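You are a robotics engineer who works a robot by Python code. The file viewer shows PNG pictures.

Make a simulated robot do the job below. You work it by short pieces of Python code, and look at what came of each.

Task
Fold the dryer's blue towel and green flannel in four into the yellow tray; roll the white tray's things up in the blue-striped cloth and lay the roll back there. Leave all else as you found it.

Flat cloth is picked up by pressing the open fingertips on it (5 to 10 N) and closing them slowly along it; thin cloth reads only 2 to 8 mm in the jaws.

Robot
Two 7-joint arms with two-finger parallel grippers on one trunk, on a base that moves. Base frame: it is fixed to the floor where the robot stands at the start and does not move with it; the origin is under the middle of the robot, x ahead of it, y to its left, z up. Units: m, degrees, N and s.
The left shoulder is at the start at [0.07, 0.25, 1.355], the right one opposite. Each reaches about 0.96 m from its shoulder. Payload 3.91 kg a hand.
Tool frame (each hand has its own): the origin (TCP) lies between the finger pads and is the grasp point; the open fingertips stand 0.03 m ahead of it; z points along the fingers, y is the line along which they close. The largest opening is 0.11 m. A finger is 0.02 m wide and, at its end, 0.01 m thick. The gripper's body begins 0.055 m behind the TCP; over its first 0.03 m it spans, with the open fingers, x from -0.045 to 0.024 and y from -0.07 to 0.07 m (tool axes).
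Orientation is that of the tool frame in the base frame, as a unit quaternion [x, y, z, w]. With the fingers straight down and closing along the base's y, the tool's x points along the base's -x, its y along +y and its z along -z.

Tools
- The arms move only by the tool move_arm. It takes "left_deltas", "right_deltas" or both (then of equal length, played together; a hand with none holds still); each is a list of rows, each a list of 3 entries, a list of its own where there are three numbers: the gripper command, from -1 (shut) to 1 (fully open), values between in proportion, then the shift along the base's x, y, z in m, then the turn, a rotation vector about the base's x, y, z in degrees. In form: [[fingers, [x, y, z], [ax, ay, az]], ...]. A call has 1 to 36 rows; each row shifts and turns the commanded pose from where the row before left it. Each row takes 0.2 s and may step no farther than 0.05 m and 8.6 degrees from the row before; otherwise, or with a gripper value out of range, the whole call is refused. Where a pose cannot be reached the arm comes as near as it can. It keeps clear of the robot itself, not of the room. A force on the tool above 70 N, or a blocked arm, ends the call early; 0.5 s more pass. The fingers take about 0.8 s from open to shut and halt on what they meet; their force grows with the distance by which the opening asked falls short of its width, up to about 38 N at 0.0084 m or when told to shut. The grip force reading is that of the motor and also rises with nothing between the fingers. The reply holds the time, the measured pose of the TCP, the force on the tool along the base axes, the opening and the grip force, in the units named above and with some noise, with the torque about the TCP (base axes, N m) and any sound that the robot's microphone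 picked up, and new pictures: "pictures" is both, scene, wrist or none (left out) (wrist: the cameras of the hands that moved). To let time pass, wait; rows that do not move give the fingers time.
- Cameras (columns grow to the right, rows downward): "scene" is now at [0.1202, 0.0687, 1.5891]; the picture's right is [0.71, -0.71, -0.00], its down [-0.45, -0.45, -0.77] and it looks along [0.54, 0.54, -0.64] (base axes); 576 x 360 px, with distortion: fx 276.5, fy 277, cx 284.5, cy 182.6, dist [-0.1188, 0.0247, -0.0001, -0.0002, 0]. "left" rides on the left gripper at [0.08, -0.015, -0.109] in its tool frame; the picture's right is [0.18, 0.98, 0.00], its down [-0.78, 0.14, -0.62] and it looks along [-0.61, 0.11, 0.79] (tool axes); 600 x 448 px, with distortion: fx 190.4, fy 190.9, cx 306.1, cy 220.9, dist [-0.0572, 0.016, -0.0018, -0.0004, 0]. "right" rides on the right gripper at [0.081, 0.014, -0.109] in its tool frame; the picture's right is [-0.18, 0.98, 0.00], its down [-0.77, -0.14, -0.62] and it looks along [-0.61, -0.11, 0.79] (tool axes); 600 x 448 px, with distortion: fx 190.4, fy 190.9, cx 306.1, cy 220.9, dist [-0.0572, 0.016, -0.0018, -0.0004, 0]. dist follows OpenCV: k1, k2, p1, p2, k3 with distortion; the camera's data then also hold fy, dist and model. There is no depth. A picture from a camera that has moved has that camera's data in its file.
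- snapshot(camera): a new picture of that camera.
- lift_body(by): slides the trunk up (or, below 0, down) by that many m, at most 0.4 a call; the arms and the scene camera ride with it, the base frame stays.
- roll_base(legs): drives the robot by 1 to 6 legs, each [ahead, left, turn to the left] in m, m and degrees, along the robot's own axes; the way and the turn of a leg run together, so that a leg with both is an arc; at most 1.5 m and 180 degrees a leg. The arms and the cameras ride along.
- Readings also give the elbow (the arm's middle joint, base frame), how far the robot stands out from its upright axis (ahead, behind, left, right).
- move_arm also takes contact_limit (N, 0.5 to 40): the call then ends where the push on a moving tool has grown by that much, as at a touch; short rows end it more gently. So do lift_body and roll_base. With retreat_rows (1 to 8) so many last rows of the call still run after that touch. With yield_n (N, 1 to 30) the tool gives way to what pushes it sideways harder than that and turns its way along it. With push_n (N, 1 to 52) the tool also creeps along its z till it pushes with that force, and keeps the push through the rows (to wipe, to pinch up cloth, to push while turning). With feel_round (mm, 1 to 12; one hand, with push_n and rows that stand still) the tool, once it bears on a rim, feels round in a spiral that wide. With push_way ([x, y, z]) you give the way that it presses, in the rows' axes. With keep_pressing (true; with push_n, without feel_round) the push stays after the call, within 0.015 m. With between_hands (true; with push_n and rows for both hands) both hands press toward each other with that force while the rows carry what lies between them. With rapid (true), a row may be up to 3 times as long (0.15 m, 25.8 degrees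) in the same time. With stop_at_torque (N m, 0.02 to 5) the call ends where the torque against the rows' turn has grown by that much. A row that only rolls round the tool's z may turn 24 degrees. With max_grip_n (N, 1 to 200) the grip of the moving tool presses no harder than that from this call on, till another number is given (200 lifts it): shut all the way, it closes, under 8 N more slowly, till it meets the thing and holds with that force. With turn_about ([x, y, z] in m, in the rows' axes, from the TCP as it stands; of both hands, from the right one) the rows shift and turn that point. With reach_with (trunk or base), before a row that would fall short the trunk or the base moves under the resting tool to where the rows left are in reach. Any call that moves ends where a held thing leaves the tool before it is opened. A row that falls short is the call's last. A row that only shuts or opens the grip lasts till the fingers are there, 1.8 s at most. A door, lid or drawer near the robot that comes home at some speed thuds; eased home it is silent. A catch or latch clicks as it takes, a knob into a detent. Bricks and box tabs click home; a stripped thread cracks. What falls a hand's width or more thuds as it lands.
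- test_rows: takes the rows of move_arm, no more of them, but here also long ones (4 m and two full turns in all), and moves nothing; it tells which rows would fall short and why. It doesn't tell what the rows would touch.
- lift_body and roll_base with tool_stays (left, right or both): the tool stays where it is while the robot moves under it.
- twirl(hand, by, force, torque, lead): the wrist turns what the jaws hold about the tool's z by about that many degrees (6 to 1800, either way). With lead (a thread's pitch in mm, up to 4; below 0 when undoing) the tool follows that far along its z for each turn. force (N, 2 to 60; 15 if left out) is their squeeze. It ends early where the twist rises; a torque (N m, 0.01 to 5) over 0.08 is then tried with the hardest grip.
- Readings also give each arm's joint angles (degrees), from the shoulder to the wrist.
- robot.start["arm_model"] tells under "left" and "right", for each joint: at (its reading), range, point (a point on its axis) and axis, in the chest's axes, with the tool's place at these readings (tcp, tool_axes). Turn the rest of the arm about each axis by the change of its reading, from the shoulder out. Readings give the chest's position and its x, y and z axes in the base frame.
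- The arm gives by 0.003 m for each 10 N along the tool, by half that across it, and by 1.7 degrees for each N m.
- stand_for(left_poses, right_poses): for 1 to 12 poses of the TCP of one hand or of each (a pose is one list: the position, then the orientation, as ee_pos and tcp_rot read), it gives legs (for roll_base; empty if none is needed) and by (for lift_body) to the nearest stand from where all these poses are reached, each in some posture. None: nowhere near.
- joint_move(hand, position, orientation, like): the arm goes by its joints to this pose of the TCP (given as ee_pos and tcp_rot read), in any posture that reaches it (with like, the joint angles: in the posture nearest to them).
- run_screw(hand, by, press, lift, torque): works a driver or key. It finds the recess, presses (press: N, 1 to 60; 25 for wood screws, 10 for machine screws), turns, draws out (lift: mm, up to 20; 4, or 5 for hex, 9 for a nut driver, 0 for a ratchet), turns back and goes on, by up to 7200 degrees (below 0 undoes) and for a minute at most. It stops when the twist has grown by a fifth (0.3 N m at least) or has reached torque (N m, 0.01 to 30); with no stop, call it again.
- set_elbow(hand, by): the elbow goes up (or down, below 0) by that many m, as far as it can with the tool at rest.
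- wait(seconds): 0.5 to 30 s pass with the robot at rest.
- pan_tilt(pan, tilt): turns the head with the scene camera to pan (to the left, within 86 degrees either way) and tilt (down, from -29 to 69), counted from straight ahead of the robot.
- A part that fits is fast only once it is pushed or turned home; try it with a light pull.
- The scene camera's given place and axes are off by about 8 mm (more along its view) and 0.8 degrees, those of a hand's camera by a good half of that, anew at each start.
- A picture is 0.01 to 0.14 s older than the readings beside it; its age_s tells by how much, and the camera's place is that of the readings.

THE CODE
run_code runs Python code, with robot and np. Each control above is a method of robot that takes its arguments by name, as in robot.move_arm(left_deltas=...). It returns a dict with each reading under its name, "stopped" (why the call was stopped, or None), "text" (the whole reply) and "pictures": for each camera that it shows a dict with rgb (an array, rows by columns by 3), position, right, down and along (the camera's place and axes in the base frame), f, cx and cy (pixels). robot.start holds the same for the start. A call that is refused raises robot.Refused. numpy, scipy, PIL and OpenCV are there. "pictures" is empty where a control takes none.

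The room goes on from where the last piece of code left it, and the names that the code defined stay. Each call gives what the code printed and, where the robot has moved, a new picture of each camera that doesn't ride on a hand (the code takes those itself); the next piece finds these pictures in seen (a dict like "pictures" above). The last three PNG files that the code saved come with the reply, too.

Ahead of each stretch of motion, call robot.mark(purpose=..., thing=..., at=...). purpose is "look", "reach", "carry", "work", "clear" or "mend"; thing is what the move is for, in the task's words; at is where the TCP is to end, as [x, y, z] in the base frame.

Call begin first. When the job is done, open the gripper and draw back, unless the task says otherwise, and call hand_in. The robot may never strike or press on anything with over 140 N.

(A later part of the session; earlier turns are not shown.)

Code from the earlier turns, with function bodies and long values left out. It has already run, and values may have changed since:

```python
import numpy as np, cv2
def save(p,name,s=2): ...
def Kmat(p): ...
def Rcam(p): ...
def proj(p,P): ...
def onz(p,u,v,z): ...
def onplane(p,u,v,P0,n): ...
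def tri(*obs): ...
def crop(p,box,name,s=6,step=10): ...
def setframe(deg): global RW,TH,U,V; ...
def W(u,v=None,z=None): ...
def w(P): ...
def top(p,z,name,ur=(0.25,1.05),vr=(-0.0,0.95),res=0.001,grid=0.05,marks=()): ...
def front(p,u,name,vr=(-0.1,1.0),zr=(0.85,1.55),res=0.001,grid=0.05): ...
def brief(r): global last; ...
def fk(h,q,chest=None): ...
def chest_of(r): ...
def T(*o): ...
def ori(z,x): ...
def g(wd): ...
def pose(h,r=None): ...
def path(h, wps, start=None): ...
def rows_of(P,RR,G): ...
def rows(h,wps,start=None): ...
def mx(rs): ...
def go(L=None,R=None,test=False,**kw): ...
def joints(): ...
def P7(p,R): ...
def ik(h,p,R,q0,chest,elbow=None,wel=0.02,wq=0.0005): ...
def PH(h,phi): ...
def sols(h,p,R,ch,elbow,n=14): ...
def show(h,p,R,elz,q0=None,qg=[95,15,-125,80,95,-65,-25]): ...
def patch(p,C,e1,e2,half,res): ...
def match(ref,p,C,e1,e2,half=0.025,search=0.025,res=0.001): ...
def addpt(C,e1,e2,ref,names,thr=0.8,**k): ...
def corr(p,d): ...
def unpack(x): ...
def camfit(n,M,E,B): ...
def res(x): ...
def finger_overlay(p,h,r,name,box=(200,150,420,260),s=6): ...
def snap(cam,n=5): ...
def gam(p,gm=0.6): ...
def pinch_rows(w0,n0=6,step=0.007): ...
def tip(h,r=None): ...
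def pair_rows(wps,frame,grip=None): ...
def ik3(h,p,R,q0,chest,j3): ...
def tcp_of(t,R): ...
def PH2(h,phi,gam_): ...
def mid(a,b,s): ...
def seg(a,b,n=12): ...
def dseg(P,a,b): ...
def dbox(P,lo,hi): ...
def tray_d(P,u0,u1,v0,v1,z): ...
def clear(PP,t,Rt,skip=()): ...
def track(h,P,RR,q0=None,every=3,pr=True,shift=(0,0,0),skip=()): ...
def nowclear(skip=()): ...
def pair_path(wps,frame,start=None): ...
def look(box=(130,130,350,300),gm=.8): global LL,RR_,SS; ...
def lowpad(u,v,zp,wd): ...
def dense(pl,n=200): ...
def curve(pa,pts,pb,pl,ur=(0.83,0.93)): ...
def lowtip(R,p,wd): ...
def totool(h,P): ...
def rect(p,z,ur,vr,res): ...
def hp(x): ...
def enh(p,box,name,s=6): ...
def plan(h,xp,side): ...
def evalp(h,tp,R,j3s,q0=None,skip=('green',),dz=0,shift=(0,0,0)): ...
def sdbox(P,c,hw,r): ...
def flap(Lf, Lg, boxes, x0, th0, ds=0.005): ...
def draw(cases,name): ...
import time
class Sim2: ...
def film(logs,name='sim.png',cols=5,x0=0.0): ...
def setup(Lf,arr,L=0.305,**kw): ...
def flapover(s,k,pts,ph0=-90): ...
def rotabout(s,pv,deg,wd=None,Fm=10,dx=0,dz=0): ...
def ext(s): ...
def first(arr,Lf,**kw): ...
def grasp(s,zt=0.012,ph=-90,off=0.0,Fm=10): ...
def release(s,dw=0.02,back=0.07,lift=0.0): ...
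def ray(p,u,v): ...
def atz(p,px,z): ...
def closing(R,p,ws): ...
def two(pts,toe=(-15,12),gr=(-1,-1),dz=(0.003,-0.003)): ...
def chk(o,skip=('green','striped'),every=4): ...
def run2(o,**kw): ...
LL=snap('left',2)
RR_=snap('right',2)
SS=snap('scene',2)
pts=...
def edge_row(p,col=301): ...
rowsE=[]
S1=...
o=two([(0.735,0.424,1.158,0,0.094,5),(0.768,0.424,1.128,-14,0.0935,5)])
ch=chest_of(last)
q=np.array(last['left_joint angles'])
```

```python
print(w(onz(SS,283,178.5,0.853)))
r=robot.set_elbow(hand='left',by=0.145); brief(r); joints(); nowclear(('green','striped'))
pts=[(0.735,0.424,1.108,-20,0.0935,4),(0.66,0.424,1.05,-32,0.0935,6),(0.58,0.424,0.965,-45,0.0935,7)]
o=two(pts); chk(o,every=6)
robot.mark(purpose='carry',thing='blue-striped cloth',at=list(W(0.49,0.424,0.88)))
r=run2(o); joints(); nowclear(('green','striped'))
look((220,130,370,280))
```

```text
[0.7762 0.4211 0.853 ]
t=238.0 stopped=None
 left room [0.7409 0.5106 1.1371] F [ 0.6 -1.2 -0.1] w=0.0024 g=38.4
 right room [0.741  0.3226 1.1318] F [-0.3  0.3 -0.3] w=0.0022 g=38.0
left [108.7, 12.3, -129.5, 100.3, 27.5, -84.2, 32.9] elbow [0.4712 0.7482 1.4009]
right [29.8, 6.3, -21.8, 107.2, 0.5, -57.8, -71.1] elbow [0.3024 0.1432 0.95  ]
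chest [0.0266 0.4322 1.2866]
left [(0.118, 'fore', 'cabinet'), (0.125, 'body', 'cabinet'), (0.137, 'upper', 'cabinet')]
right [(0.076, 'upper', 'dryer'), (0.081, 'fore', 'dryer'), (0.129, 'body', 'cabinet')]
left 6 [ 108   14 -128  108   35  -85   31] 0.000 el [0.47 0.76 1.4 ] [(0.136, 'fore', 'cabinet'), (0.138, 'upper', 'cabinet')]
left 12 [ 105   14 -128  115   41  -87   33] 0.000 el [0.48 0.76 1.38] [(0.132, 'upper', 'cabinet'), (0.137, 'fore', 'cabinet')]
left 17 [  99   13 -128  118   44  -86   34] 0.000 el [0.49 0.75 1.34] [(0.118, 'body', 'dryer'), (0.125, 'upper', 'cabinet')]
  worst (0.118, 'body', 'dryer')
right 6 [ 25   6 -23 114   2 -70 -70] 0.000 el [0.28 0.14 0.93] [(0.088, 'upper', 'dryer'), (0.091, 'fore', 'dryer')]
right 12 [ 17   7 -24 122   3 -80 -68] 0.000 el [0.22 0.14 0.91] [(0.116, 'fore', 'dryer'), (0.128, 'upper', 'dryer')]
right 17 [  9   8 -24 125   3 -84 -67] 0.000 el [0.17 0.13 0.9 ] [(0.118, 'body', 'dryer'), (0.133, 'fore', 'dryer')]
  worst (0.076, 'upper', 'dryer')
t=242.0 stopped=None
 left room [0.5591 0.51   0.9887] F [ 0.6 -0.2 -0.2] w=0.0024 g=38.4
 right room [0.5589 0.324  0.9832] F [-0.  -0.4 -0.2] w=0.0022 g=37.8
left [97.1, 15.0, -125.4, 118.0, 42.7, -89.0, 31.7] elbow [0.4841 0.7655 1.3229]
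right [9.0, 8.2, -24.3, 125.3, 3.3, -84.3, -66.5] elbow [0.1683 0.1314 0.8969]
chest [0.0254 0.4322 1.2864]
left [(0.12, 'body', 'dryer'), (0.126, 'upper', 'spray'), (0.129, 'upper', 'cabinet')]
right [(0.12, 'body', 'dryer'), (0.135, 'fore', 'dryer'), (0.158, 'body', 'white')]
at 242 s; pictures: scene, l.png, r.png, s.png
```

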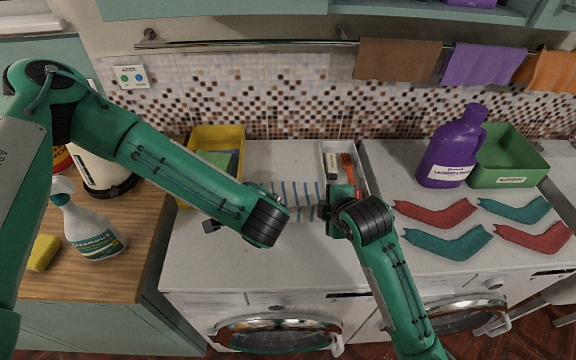

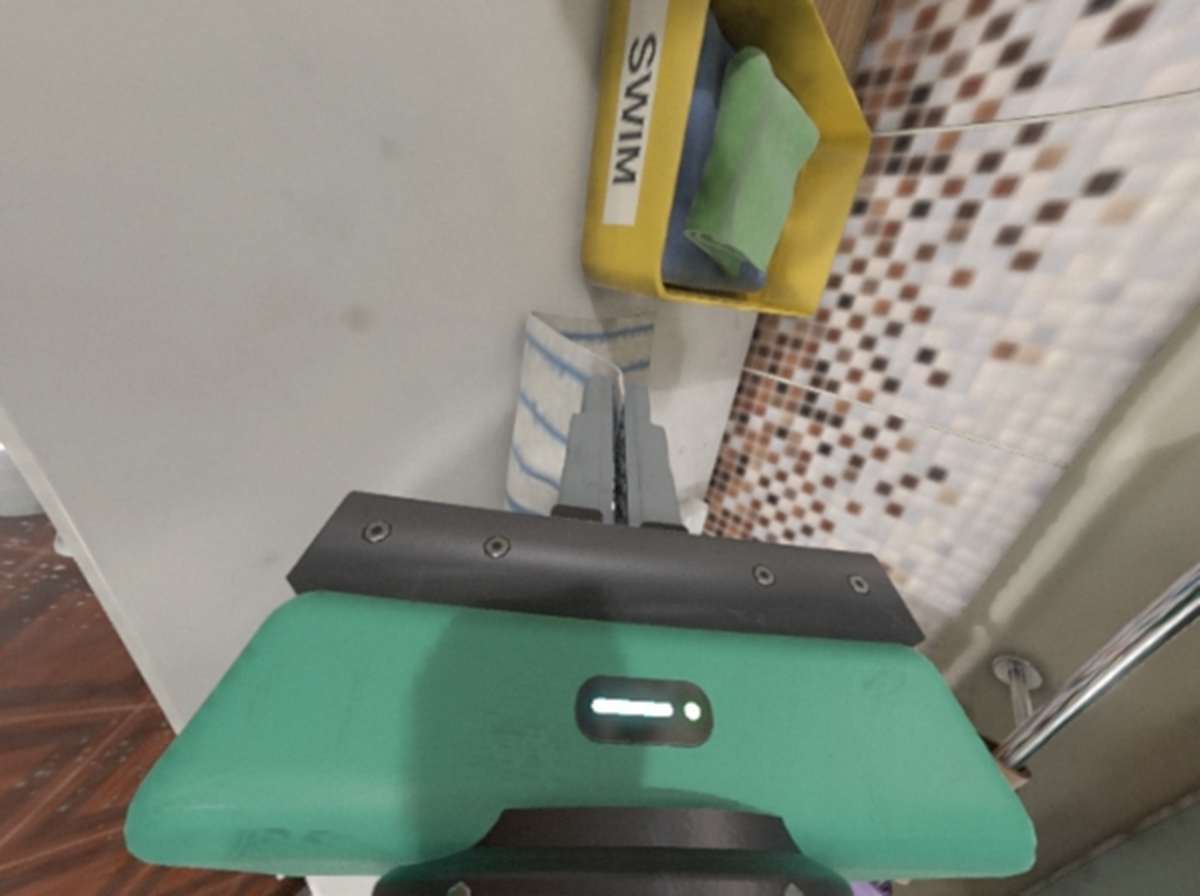

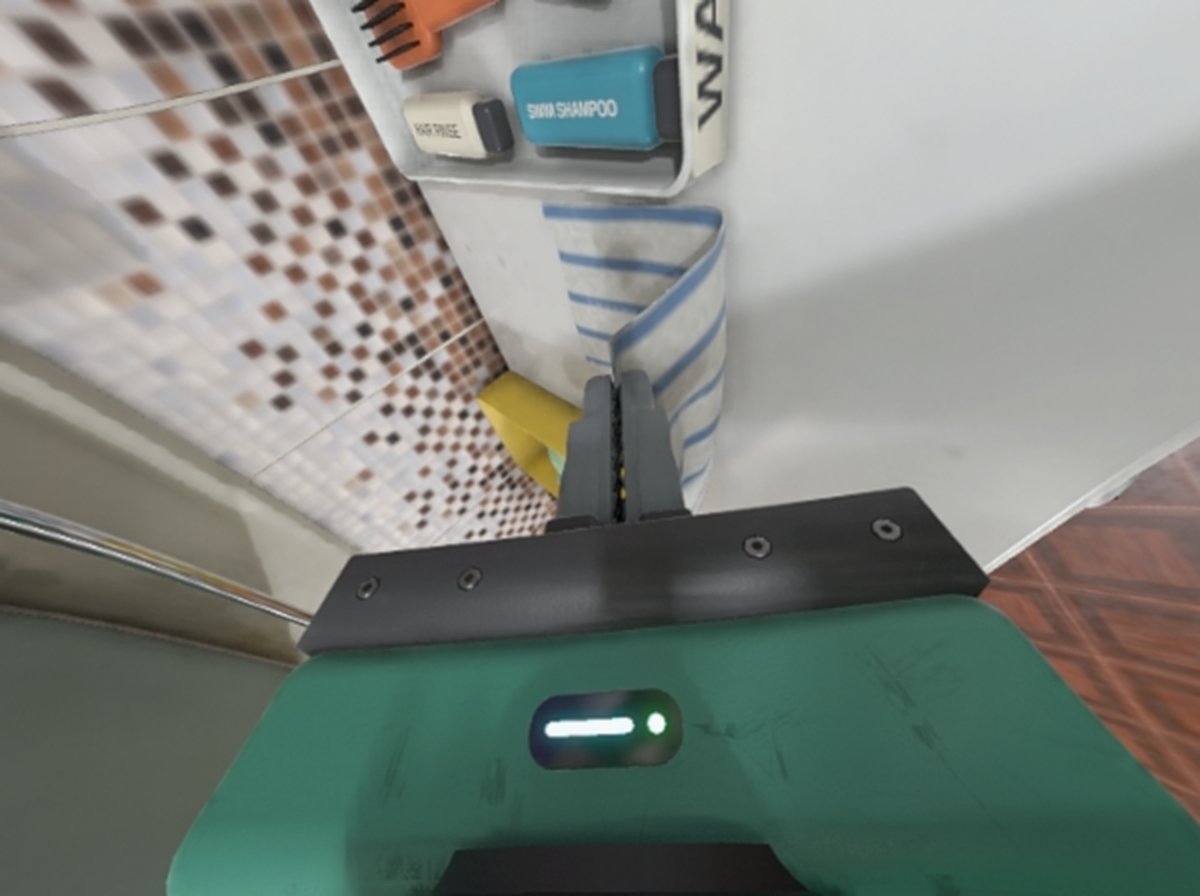

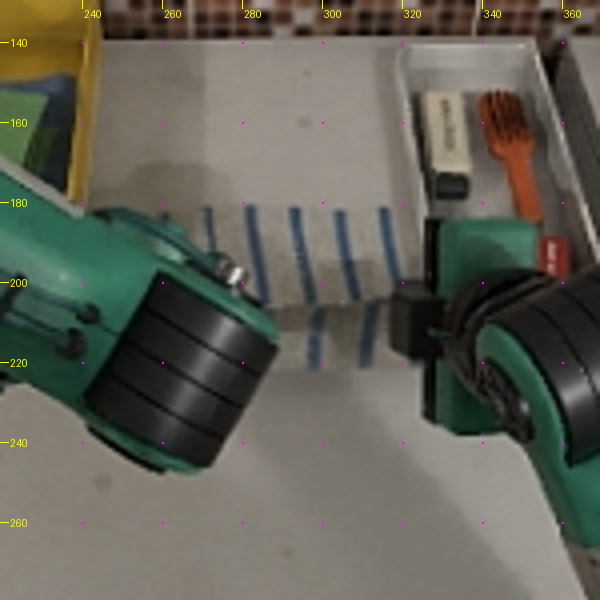

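```python
print(w(onz(RR_,271,102,0.853)),w(onz(LL,327,156,0.853)))
pts=[(0.535,0.424,0.922,-52,0.0935,5),(0.492,0.424,0.872,-56,0.0935,6)]
o=two(pts); chk(o,every=6)
r=run2(o); joints(); nowclear(('green','striped'))
look((220,150,370,300))
```

```text
[0.7527 0.3146 0.853 ] [0.7525 0.5424 0.853 ]
left 6 [  92   14 -127  119   45  -88   34] 0.000 el [0.49 0.76 1.29] [(0.08, 'body', 'dryer'), (0.096, 'upper', 'spray')]
left 11 [  87   13 -129  119   43  -88   36] 0.000 el [0.49 0.75 1.25] [(0.047, 'body', 'dryer'), (0.075, 'upper', 'spray')]
  worst (0.047, 'body', 'dryer')
right 6 [  2   9 -25 126   4 -86 -65] 0.000 el [0.12 0.13 0.89] [(0.08, 'body', 'dryer'), (0.124, 'cam', 'dryer')]
right 11 [ -4  10 -26 126   3 -83 -64] 0.000 el [0.08 0.12 0.89] [(0.049, 'body', 'dryer'), (0.086, 'cam', 'dryer')]
  worst (0.049, 'body', 'dryer')
t=244.9 stopped=None
 left room [0.4764 0.5099 0.8986] F [ 0.7 -0.2 -0.2] w=0.0024 g=37.6
 right room [0.4752 0.3241 0.8931] F [-0.2 -0.2 -0.1] w=0.0022 g=37.8
left [87.0, 12.6, -128.4, 119.1, 43.5, -88.6, 36.3] elbow [0.4867 0.7496 1.253 ]
right [-4.3, 10.6, -26.1, 126.8, 2.6, -82.1, -64.2] elbow [0.0766 0.1169 0.8919]
chest [0.0248 0.432  1.2865]
left [(0.049, 'body', 'dryer'), (0.077, 'upper', 'spray'), (0.082, 'fore', 'spray')]
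right [(0.05, 'body', 'dryer'), (0.087, 'cam', 'dryer'), (0.096, 'neck', 'dryer')]
at 245 s; pictures: scene, l.png, r.png, s.png
```

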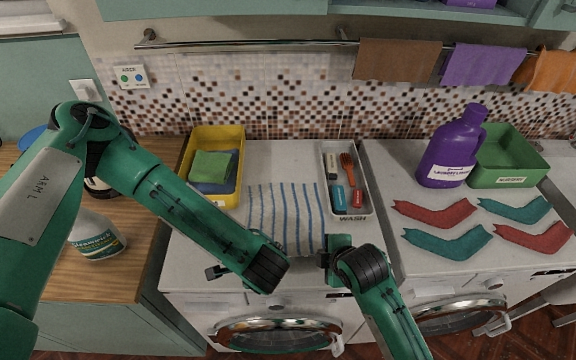

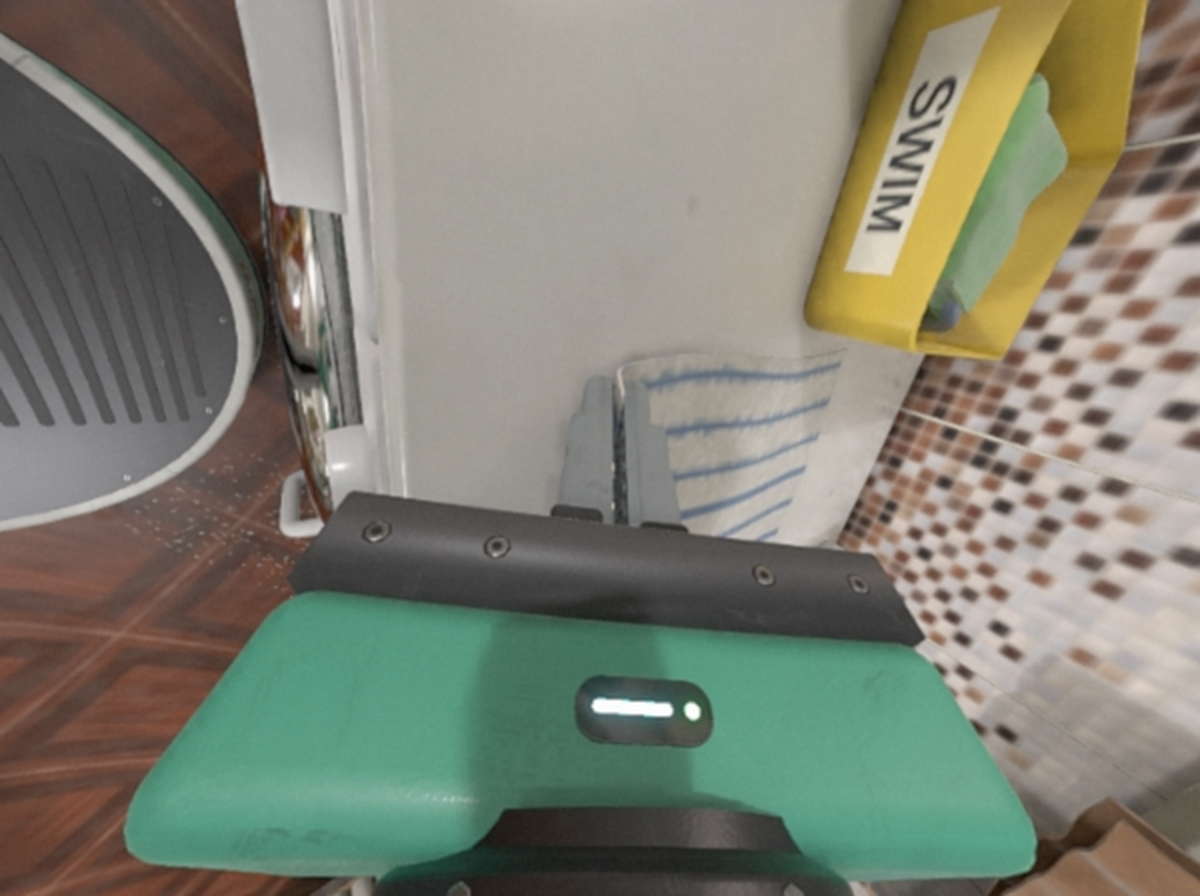

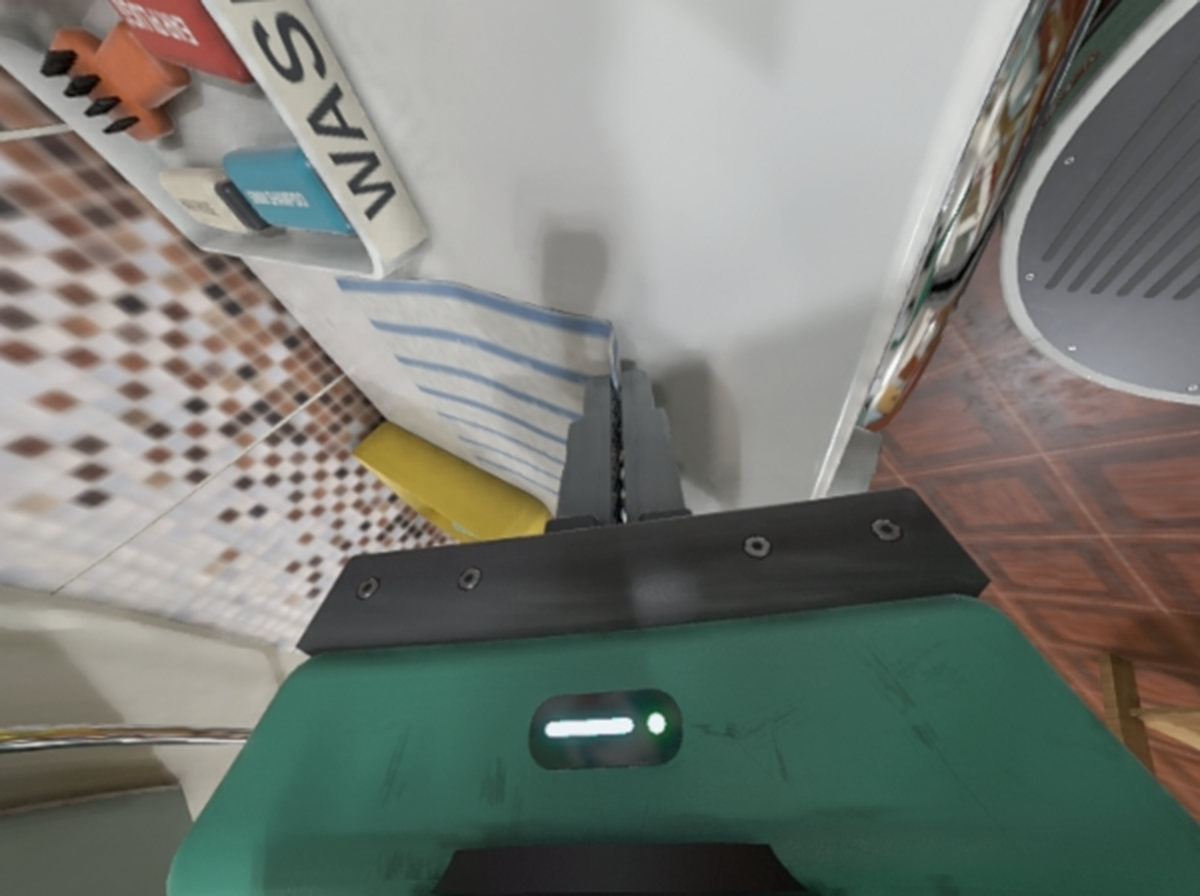

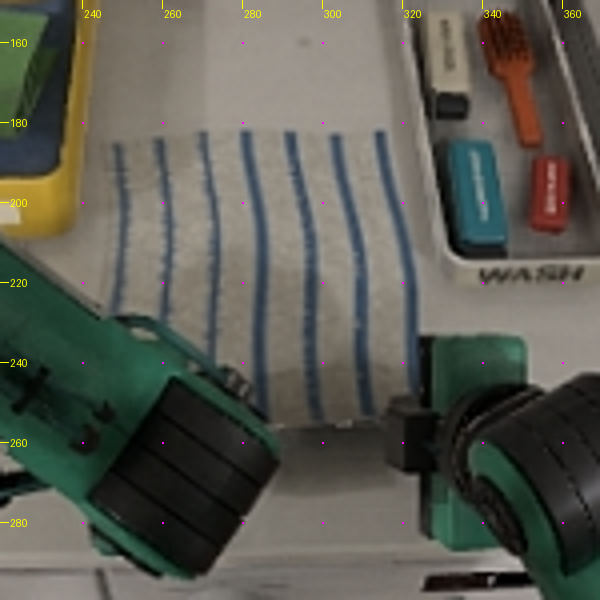

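```python
RR_=snap('right',12); LL=snap('left',12); SS=snap('scene',12); RH=RR_; LH=LL
def moved_cam(p,h,P1,R1):
    P0,R0=pose(h); D=R1*R0.inv(); q=dict(p)
    q['position']=W(*P1)+D.apply(np.array(p['position'])-W(*P0))
    for k in ('right','down','along'): q[k]=D.apply(p[k])
    return q
cam=moved_cam(RR_,'right',(0.5589,0.324,0.9832),PH2('right',-45,12))
E=[]
for px in [(615,340),(650,305),(690,265),(715,235),(722,220),(721,209),(700,207),(620,205),(543,203)]:
    o_,d_=ray(cam,px[0]/2-0.25,px[1]/2-0.25); o_=w(o_); d_=w(d_)
    print(px,[ (o_+d_*(vv-o_[1])/d_[1])[[0,2]].round(3) for vv in (0.303,0.308,0.313)])
for Lg in (0.015,0.02,0.026):
    n=56; X=np.c_[0.76-np.arange(n)[::-1]*0.005,np.full(n,0.002)]
    s=Sim2(X,[((2.0,0.012),(0.01,0.012),0.003,0.05)],Lg=Lg); s.jump(X[0,0],0.202,-90,0.1); s.att=[(0,(0.2,0))]
    for x,z in [(0.52,0.05),(0.585,0.112)]: s.move(x,z+0.2,-90,0.1)
    s.rest(20); X=s.q[:2*n].reshape(-1,2); print(Lg,(X[[0,6,12,16,20,24,28,32,-1]]+[0,0.85]).round(3).tolist())
top(SS,0.853,'s.png',ur=(0.42,0.82),vr=(0.25,0.62),res=0.0005,grid=0.02)
```

```text
(615, 340) [array([0.575, 0.964]), array([0.58 , 0.959]), array([0.586, 0.954])]
(650, 305) [array([0.578, 0.94 ]), array([0.584, 0.934]), array([0.589, 0.928])]
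(690, 265) [array([0.582, 0.908]), array([0.588, 0.9  ]), array([0.594, 0.892])]
(715, 235) [array([0.588, 0.88 ]), array([0.594, 0.87 ]), array([0.6 , 0.86])]
(722, 220) [array([0.594, 0.865]), array([0.6  , 0.854]), array([0.607, 0.843])]
(721, 209) [array([0.602, 0.853]), array([0.609, 0.842]), array([0.616, 0.83 ])]
(700, 207) [array([0.614, 0.854]), array([0.621, 0.843]), array([0.629, 0.831])]
(620, 205) [array([0.661, 0.865]), array([0.672, 0.855]), array([0.682, 0.844])]
(543, 203) [array([0.719, 0.877]), array([0.733, 0.867]), array([0.747, 0.857])]
0.015 [[0.585, 0.962], [0.585, 0.932], [0.584, 0.902], [0.585, 0.882], [0.59, 0.863], [0.606, 0.852], [0.626, 0.852], [0.646, 0.852], [0.761, 0.852]]
0.02 [[0.585, 0.962], [0.584, 0.932], [0.583, 0.902], [0.584, 0.882], [0.591, 0.863], [0.608, 0.853], [0.628, 0.852], [0.648, 0.852], [0.763, 0.852]]
0.026 [[0.585, 0.962], [0.583, 0.932], [0.582, 0.902], [0.584, 0.882], [0.593, 0.864], [0.609, 0.854], [0.629, 0.852], [0.649, 0.852], [0.764, 0.852]]
at 245 s; pictures: s.png
```

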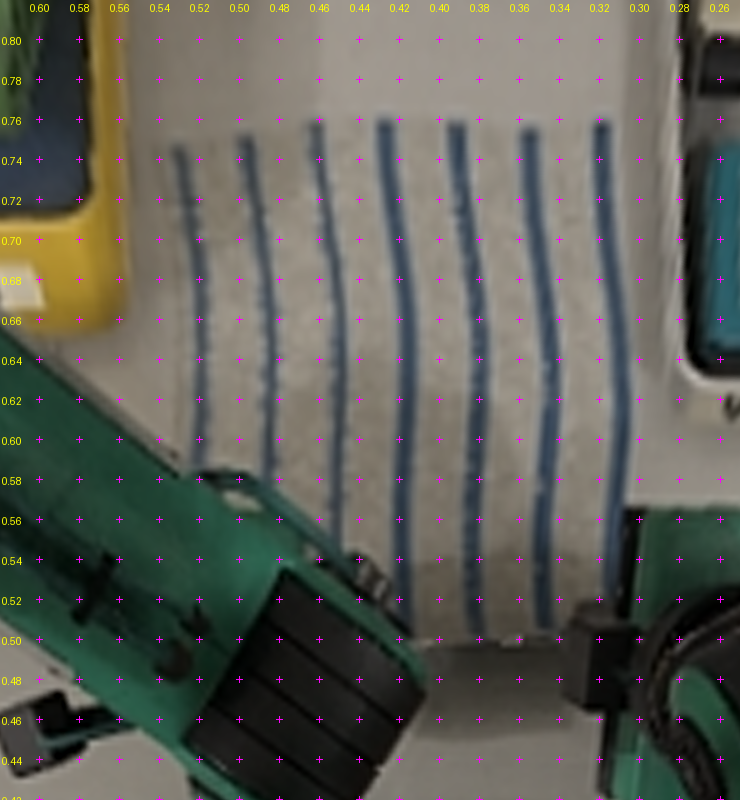

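```python
te=lambda x,z:((x,z),(0.0175,0.012),0.005,0.08); cr=lambda x,z:((x,z),(0.0165,0.0115),0.005,0.07); ha=lambda x,z:((x,z),(0.01,0.006),0.003,0.04)
hd=lambda x,z:((x,z),(0.02,0.011),0.004,0.04); rd=lambda x,z:((x,z),(0.013,0.009),0.004,0.02)
ARR={'ramp':[ha(0.01,0.01),te(0.0385,0.016),cr(0.0385,0.0395)],'wall':[te(0.0175,0.016),cr(0.0175,0.0395),ha(0.046,0.01)],'flat':[te(0.0175,0.016),cr(0.052,0.0155),ha(0.034,0.034)],
     'stA':[te(0.0175,0.016),hd(0.0175,0.039)],'stB':[te(0.0175,0.016),rd(0.0175,0.037)],'row':[cr(0.0165,0.0155),hd(0.054,0.015)]}
def setup(Lf,arr,L=0.285,**kw):
    n=int(round(L/0.005))+1; X=np.c_[np.arange(n)*0.005-Lf,np.full(n,0.002)]
    s=Sim2(X,ARR[arr],**kw); s.rest(3); return s
def taut(s,k):
    # length of the shortest way from the bundle's bottom corner round the things is left to the caller; here only the node
    return s.q[:2*s.N].reshape(-1,2)[k]
def hull_path(s,Lfree,side,end_ang,slack=0.004,n=14):
    # involute of the bundle's outline: where a nearly taut flap's end runs
    from scipy.spatial import ConvexHull
    B=s.bodies(s.q,s.hand)[0][:s.nb]; pts=[]
    for b,hw,r in zip(B,s.hw,s.r):
        for a in np.linspace(0,2*np.pi,33): pts.append(b[:2]+np.sign([np.cos(a),np.sin(a)])*(hw-r)+(r+s.pad)*np.array([np.cos(a),np.sin(a)]))
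    pts=np.array(pts); out=[]; a0,b0,_=ext(s); prev=np.array([a0 if side<0 else b0,0.002]); used=0
    for ang in np.radians(np.linspace(10,end_ang,60)):
        d=np.array([side*np.cos(ang),np.sin(ang)]); nrm=np.array([side*np.sin(ang),-np.cos(ang)]); p=pts[np.argmax(pts@nrm)]
        used+=(p-prev)@d; prev=p; out.append(p+d*(Lfree-slack-used))
    return np.array(out)[::4].tolist()+[out[-1].tolist()]
logs=[]; t0=time.time()
for arr,Lf,Lg in [('stA',0.125,0.02),('stA',0.135,0.02),('stA',0.135,0.026),('stB',0.13,0.02),('flat',0.1,0.02),('flat',0.105,0.026),('row',0.1,0.02),('wall',0.12,0.02)]:
    s=setup(Lf,arr,Lg=Lg); s.pad=0.002; s.shot('%s %.3f Lg%.3f'%(arr,Lf,Lg)); s.log.pop()
    flapover(s,0,hull_path(s,Lf,-1,180,0.003)); s.att=[]; s.rest(30); s.shot('%s %.3f Lg%.3f'%(arr,Lf,Lg))
    Lo=s.q[2*s.N-2]-ext(s)[1]; s.pad=0.006; pp=hull_path(s,Lo,1,180,0.0)
    flapover(s,s.N-1,pp[:8]); s.shot('rise')
    for x,z in pp[8:12]: s.move(x,z+0.2,-90,0.1)
    s.shot('over')
    for x,z in pp[12:]: s.move(x,z+0.2,-90,0.1)
    s.shot('held'); s.att=[]; s.rest(30); s.shot('free'); logs+=s.log
print(time.time()-t0); film(logs,x0=0.04)
```

```text
70.7223470211029
at 245 s; pictures: sim.png
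```

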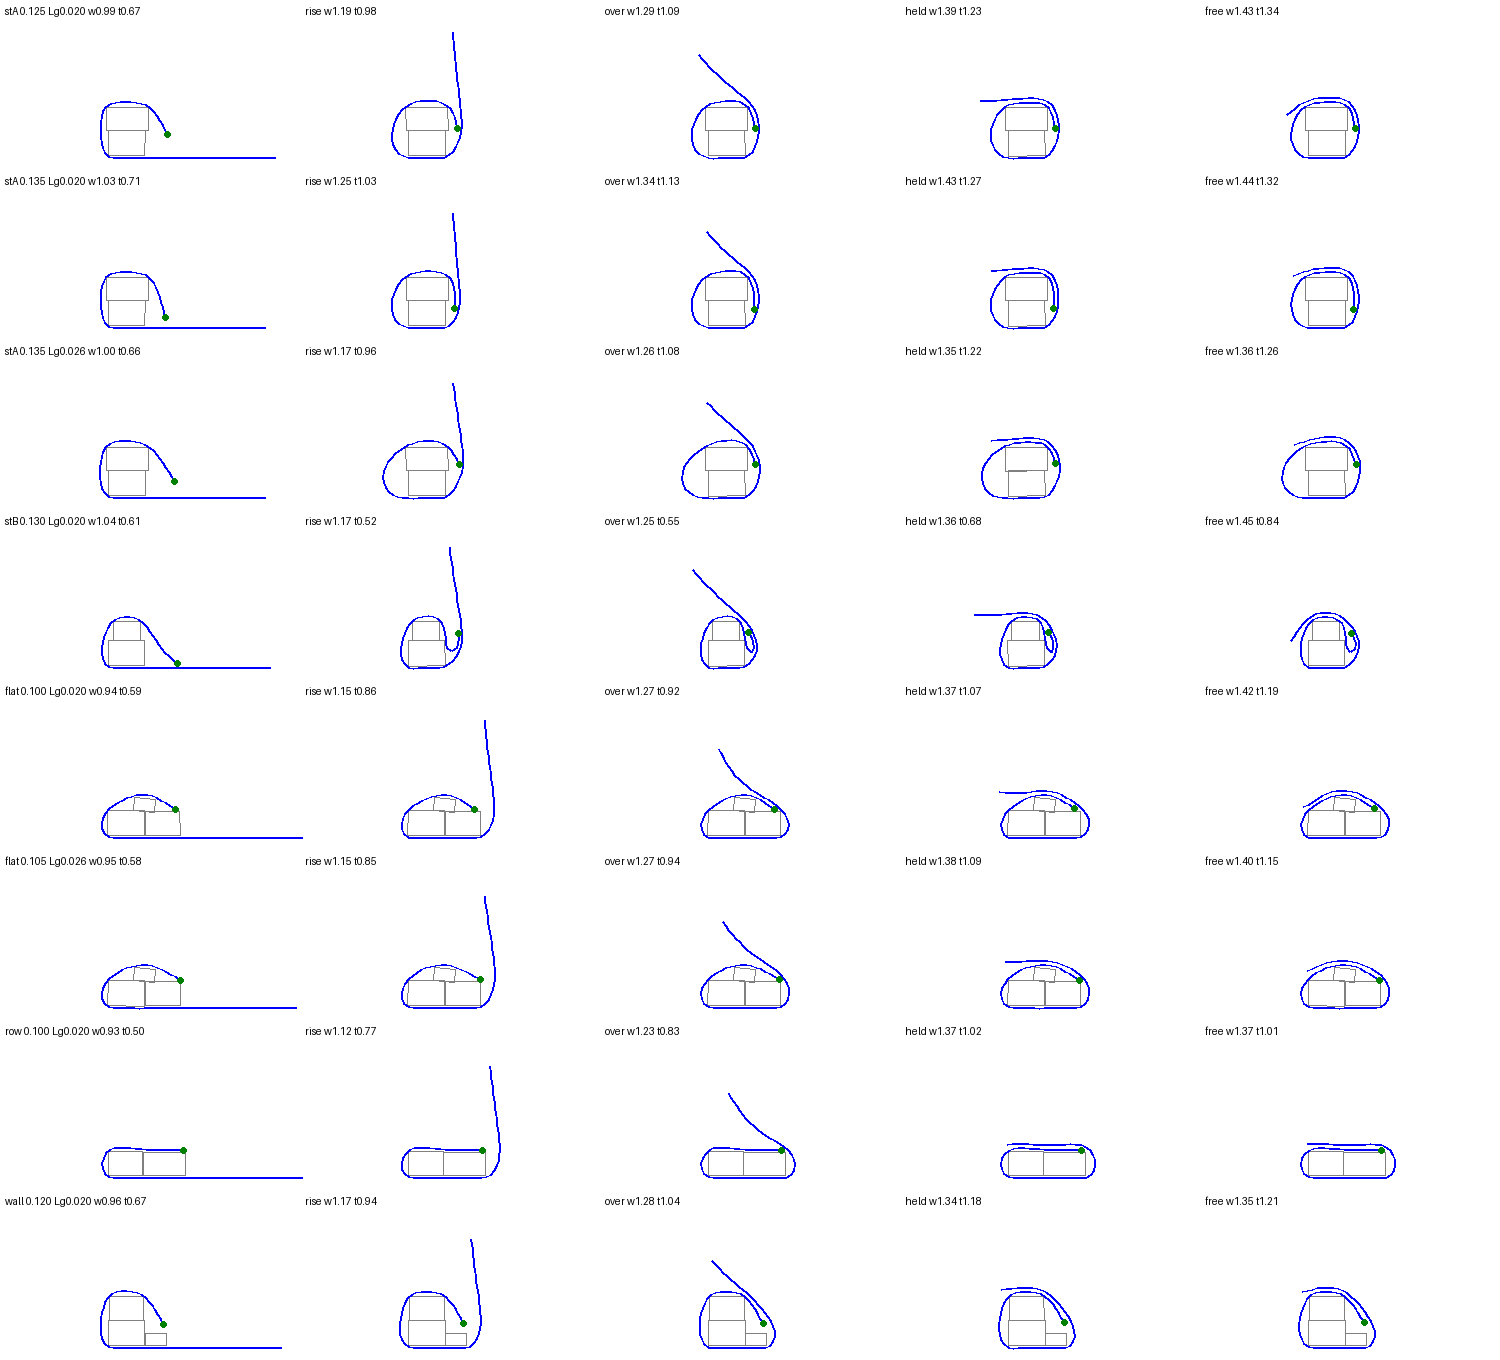

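```python
def pinch(s,side,w0,inset):
    X=s.q[:2*s.N].reshape(-1,2); e=X[0,0] if side<0 else X[-1,0]; inner=e-side*(inset+w0)
    s.jump(inner+side*w0/2,0.008,-90,w0); s.move(inner+side*w0/2,0.0031,-90,w0)
    X=s.q[:2*s.N].reshape(-1,2); X[:,1]+=0.0006*np.exp(-((X[:,0]-(inner+side*w0/2))/0.006)**2)
    s.move(inner+side*0.003,0.0031,-90,0.007,Fm=6,n=int(w0/0.0012)); s.move(inner+side*0.003,0.0034,-90,0.003,Fm=6,n=5)
    return inset+w0
def doflap(s,side,w0,inset,ph1,pad,slack,wo=0.016,endang=150,tag=''):
    a,b,h=ext(s); X=s.q[:2*s.N].reshape(-1,2); Lf=a-X[0,0] if side<0 else X[-1,0]-b
    s0=pinch(s,side,w0,inset); s.shot(tag+' pinch'); s.pad=pad; pp=np.array(hull_path(s,Lf-s0,side,endang,slack)); c=(a+b)/2
    for k,(x,z) in enumerate(pp):
        ph=-90+(ph1+90)*k/(len(pp)-1)
        over=np.clip(1-(abs(x-c)-0.035)/0.02,0,1); zz=max(z,over*(h+pad+0.009+0.008*abs(np.cos(np.radians(ph)))))
        s.move(x,zz,ph,0.003,Fm=6)
    s.shot('held'); x,z=s.hand[:2]; s.at=s.q[-1]
    s.move(x-side*0.004,z,ph1,wo); s.move(x-side*0.025,z-0.001,ph1,wo); s.shot('wipe'); s.move(x-side*0.07,z-0.002,ph1,wo); s.jump(0,0.3,-90,0.1); s.rest(30); s.shot('free')
logs=[]; t0=time.time()
for Lf,Lg,mu in [(0.105,0.02,{}),(0.105,0.026,{})]:
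    s=setup(Lf,'flat',Lg=Lg,mu=mu)
    doflap(s,-1,0.03,0.008,-100,0.002,0.002,tag='Lg %.3f'%Lg); doflap(s,1,0.03,0.008,-55,0.006,0.0); logs+=s.log
print(time.time()-t0); film(logs,x0=0.035,cols=4)
```

```text
17.21927309036255
at 245 s; pictures: sim.png
```

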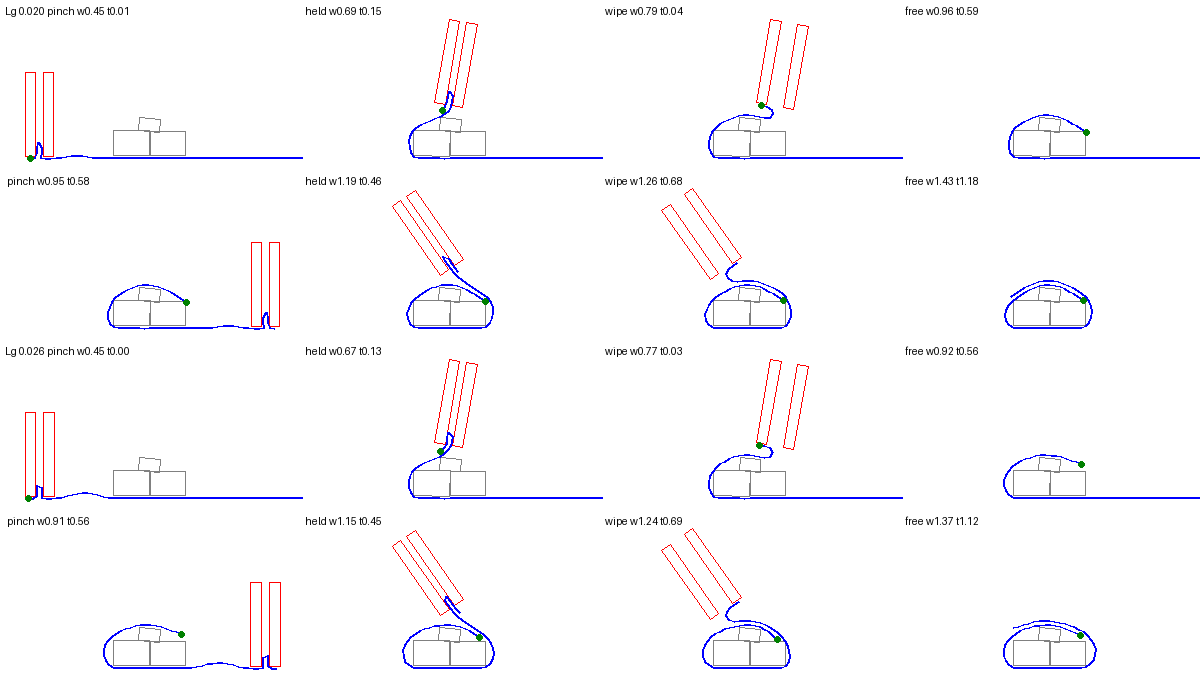

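```python
Dn=lambda ang: ori((0,0,-1),(np.cos(np.radians(ang)),np.sin(np.radians(ang)),0))
for tp,ang in [((0.675,0.195,0.86),-100),((0.675,0.195,0.86),170),((0.82,0.26,0.86),180),((0.82,0.26,0.95),180),((0.78,0.205,0.86),0),((0.62,0.44,0.862),-90),((0.49,0.35,0.855),-90),((0.735,0.35,0.855),-90),((0.76,0.22,0.95),180)]:
    evalp('right',tp,Dn(ang),[-30,-60,-90],q0=[45,10,-60,80,45,-100,-50 if ang<0 and ang>-170 else (30 if ang!=0 else -130)],skip=('green','striped'))
```

```text
right [0.675 0.195 0.86 ] [  39   19  -30   78   33 -105  -56] 0.000 el [0.34 0.06 1.  ] [(0.063, 'body', 'white'), (0.089, 'neck', 'white'), (0.093, 'cam', 'white')]
right [0.675 0.195 0.86 ] [ 53  32 -60  78  58 -91 -42] 0.000 el [ 0.37 -0.02  1.08] [(0.063, 'body', 'white'), (0.089, 'neck', 'white'), (0.093, 'cam', 'white')]
right [0.675 0.195 0.86 ] [ 71  36 -90  79  76 -76 -36] 0.000 el [ 0.4  -0.04  1.17] [(0.063, 'body', 'white'), (0.089, 'neck', 'white'), (0.093, 'cam', 'white')]
right [0.675 0.195 0.86 ] [  39   19  -30   78   33 -105   34] 0.000 el [0.34 0.06 1.  ] [(0.063, 'body', 'white'), (0.088, 'cam', 'white'), (0.089, 'neck', 'white')]
right [0.675 0.195 0.86 ] [ 53  32 -60  78  58 -91  48] 0.000 el [ 0.37 -0.02  1.08] [(0.063, 'body', 'white'), (0.088, 'cam', 'white'), (0.089, 'neck', 'white')]
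right [0.675 0.195 0.86 ] [ 71  36 -90  78  76 -76  54] 0.000 el [ 0.4  -0.04  1.17] [(0.063, 'body', 'white'), (0.088, 'cam', 'white'), (0.089, 'neck', 'white')]
right [0.82 0.26 0.86] [ 65  -2 -30  21  26 -84  11] 0.000 el [0.46 0.2  1.14] [(0.063, 'body', 'white'), (0.086, 'neck', 'white'), (0.09, 'cam', 'white')]
right [0.82 0.26 0.86] [ 69   2 -60  21  56 -80  16] 0.000 el [0.47 0.18 1.15] [(0.063, 'body', 'white'), (0.086, 'neck', 'white'), (0.09, 'cam', 'white')]
right [0.82 0.26 0.86] [ 74   4 -90  21  85 -75  18] 0.000 el [0.47 0.17 1.18] [(0.063, 'body', 'white'), (0.086, 'neck', 'white'), (0.09, 'cam', 'white')]
right [0.82 0.26 0.95] [ 66   2 -30  36  28 -97  15] 0.000 el [0.46 0.17 1.14] [(0.044, 'fore', 'rail'), (0.047, 'neck', 'rail'), (0.112, 'fore', 'wall')]
right [0.82 0.26 0.95] [ 72   8 -60  36  58 -91  22] 0.000 el [0.47 0.14 1.18] [(0.044, 'fore', 'rail'), (0.047, 'neck', 'rail'), (0.112, 'fore', 'wall')]
right [0.82 0.26 0.95] [ 81  10 -90  36  86 -82  25] 0.000 el [0.48 0.12 1.22] [(0.044, 'fore', 'rail'), (0.047, 'neck', 'rail'), (0.105, 'fore', 'cabinet')]
right [0.78  0.205 0.86 ] [  54    9  -30   47   29  -95 -166] 0.000 el [0.42 0.12 1.07] [(0.063, 'body', 'white'), (0.082, 'cam', 'wall'), (0.093, 'neck', 'white')]
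right [0.78  0.205 0.86 ] [  62   17  -60   47   57  -86 -157] 0.000 el [0.44 0.07 1.11] [(0.063, 'body', 'white'), (0.082, 'cam', 'wall'), (0.093, 'neck', 'white')]
right [0.78  0.205 0.86 ] [  73   20  -90   47   82  -75 -152] 0.000 el [0.45 0.06 1.18] [(0.063, 'body', 'white'), (0.082, 'cam', 'wall'), (0.093, 'neck', 'white')]
right [0.62  0.44  0.862] [  34   -9  -30   77   10 -111  -57] 0.000 el [0.32 0.25 0.97] [(0.078, 'upper', 'dryer'), (0.079, 'fore', 'dryer'), (0.08, 'body', 'yellow')]
right [0.62  0.44  0.862] [  49    7  -60   77   45 -100  -35] 0.000 el [0.4  0.15 1.03] [(0.08, 'body', 'yellow'), (0.097, 'body', 'dryer'), (0.105, 'cam', 'white')]
right [0.62  0.44  0.862] [ 69  12 -90  77  71 -81 -24] 0.000 el [0.46 0.11 1.14] [(0.08, 'body', 'yellow'), (0.097, 'body', 'dryer'), (0.105, 'cam', 'white')]
right [0.49  0.35  0.855] [  24   14  -42  108   29 -115  -40] 0.000 el [0.26 0.1  0.93] [(0.083, 'body', 'white'), (0.09, 'body', 'dryer'), (0.09, 'fore', 'dryer')]
right [0.49  0.35  0.855] [  37   24  -60  108   45 -104  -26] 0.000 el [0.32 0.03 1.  ] [(0.083, 'body', 'white'), (0.09, 'body', 'dryer'), (0.101, 'upper', 'dryer')]
right [0.49  0.35  0.855] [ 62  30 -90 108  63 -85 -11] 0.000 el [ 0.4  -0.01  1.12] [(0.083, 'body', 'white'), (0.09, 'body', 'dryer'), (0.11, 'neck', 'dryer')]
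right [0.735 0.35  0.855] [ 48  -2 -30  55  21 -99 -65] 0.000 el [0.4  0.2  1.03] [(0.068, 'body', 'white'), (0.084, 'cam', 'white'), (0.09, 'body', 'dryer')]
right [0.735 0.35  0.855] [ 59   8 -60  55  51 -90 -52] 0.000 el [0.43 0.14 1.09] [(0.068, 'body', 'white'), (0.084, 'cam', 'white'), (0.09, 'body', 'dryer')]
right [0.735 0.35  0.855] [ 72  12 -90  55  77 -77 -46] 0.000 el [0.46 0.11 1.16] [(0.068, 'body', 'white'), (0.084, 'cam', 'white'), (0.09, 'body', 'dryer')]
right [0.76 0.22 0.95] [  55   11  -30   61   32 -108   20] 0.000 el [0.42 0.11 1.07] [(0.091, 'fore', 'rail'), (0.094, 'neck', 'rail'), (0.137, 'fore', 'cabinet')]
right [0.76 0.22 0.95] [ 66  22 -60  61  61 -96  31] 0.000 el [0.44 0.04 1.14] [(0.091, 'fore', 'rail'), (0.094, 'neck', 'rail'), (0.137, 'fore', 'cabinet')]
right [0.76 0.22 0.95] [ 80  25 -90  61  84 -82  36] 0.000 el [0.45 0.02 1.22] [(0.091, 'fore', 'rail'), (0.094, 'neck', 'rail'), (0.115, 'fore', 'cabinet')]
at 245 s; pictures: none, as the robot has not moved
```

```python
o=two([(0.490,0.424,0.874,-56,0.0935,3,g(0.02)),(0.468,0.424,0.905,-58,0.0935,4,g(0.026))])
RLp=PH2('left',-65,0)
o['left']+=[(tcp_of((0.47,0.58,0.965),RLp),RLp,g(0.03),7)]
Rq=PH2('right',-62,5)
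o['right']+=[(tcp_of((0.53,0.27,0.95),Rq),Rq,g(0.04),7)]
chk(o,every=7)
robot.mark(purpose='clear',thing='blue-striped cloth',at=list(W(0.53,0.27,0.97)))
r=run2(o); joints(); nowclear(('green','striped'))
ch=chest_of(last); q=np.array(last['right_joint angles'])
for j3 in (-50,-70,-85):
    qq,e,PP=ik3('right',pose('right')[0],pose('right')[1],q,ch,j3); print(qq.round(),PP[3].round(3),'%.3f'%e)
look((220,150,370,300))
```

```text
left 7 [  90   14 -126  124   48  -91   37] 0.000 el [0.49 0.75 1.27] [(0.087, 'upper', 'spray'), (0.089, 'body', 'dryer')]
left 14 [ 100   38 -126  136   47  -71   21] 0.000 el [0.42 0.91 1.33] [(0.102, 'fore', 'spray'), (0.127, 'upper', 'spray')]
  worst (0.047, 'body', 'dryer')
right 7 [ -3  10 -27 132   3 -91 -64] 0.000 el [0.08 0.12 0.89] [(0.092, 'body', 'dryer'), (0.122, 'cam', 'dryer')]
right 14 [  11   10  -19  128    8 -107  -67] 0.000 el [0.18 0.12 0.9 ] [(0.139, 'fore', 'dryer'), (0.14, 'body', 'dryer')]
  worst (0.049, 'body', 'dryer')
t=249.0 stopped=None
 left room [0.4576 0.5799 0.9927] F [ 0.3 -0.1  0. ] w=0.0305 g=0.0
 right room [0.5165 0.2673 0.9761] F [-0.1 -0.1  0. ] w=0.0410 g=0.0
left [99.8, 37.4, -125.5, 137.0, 46.7, -71.7, 21.7] elbow [0.4209 0.9078 1.331 ]
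right [10.6, 9.9, -19.2, 128.6, 8.5, -106.9, -66.5] elbow [0.1791 0.1178 0.901 ]
chest [0.0251 0.4326 1.2859]
left [(0.102, 'fore', 'spray'), (0.125, 'upper', 'spray'), (0.168, 'cam', 'spray')]
right [(0.14, 'fore', 'dryer'), (0.142, 'body', 'dryer'), (0.166, 'upper', 'dryer')]
[ 33.  39. -50. 128.  31. -94. -30.] [ 0.27  -0.062  1.023] 0.000
[ 50.  46. -70. 128.  37. -85. -18.] [ 0.311 -0.099  1.103] 0.000
[ 63.  48. -85. 128.  40. -79. -10.] [ 0.337 -0.108  1.158] 0.000
at 249 s; pictures: scene, l.png, r.png, s.png
```

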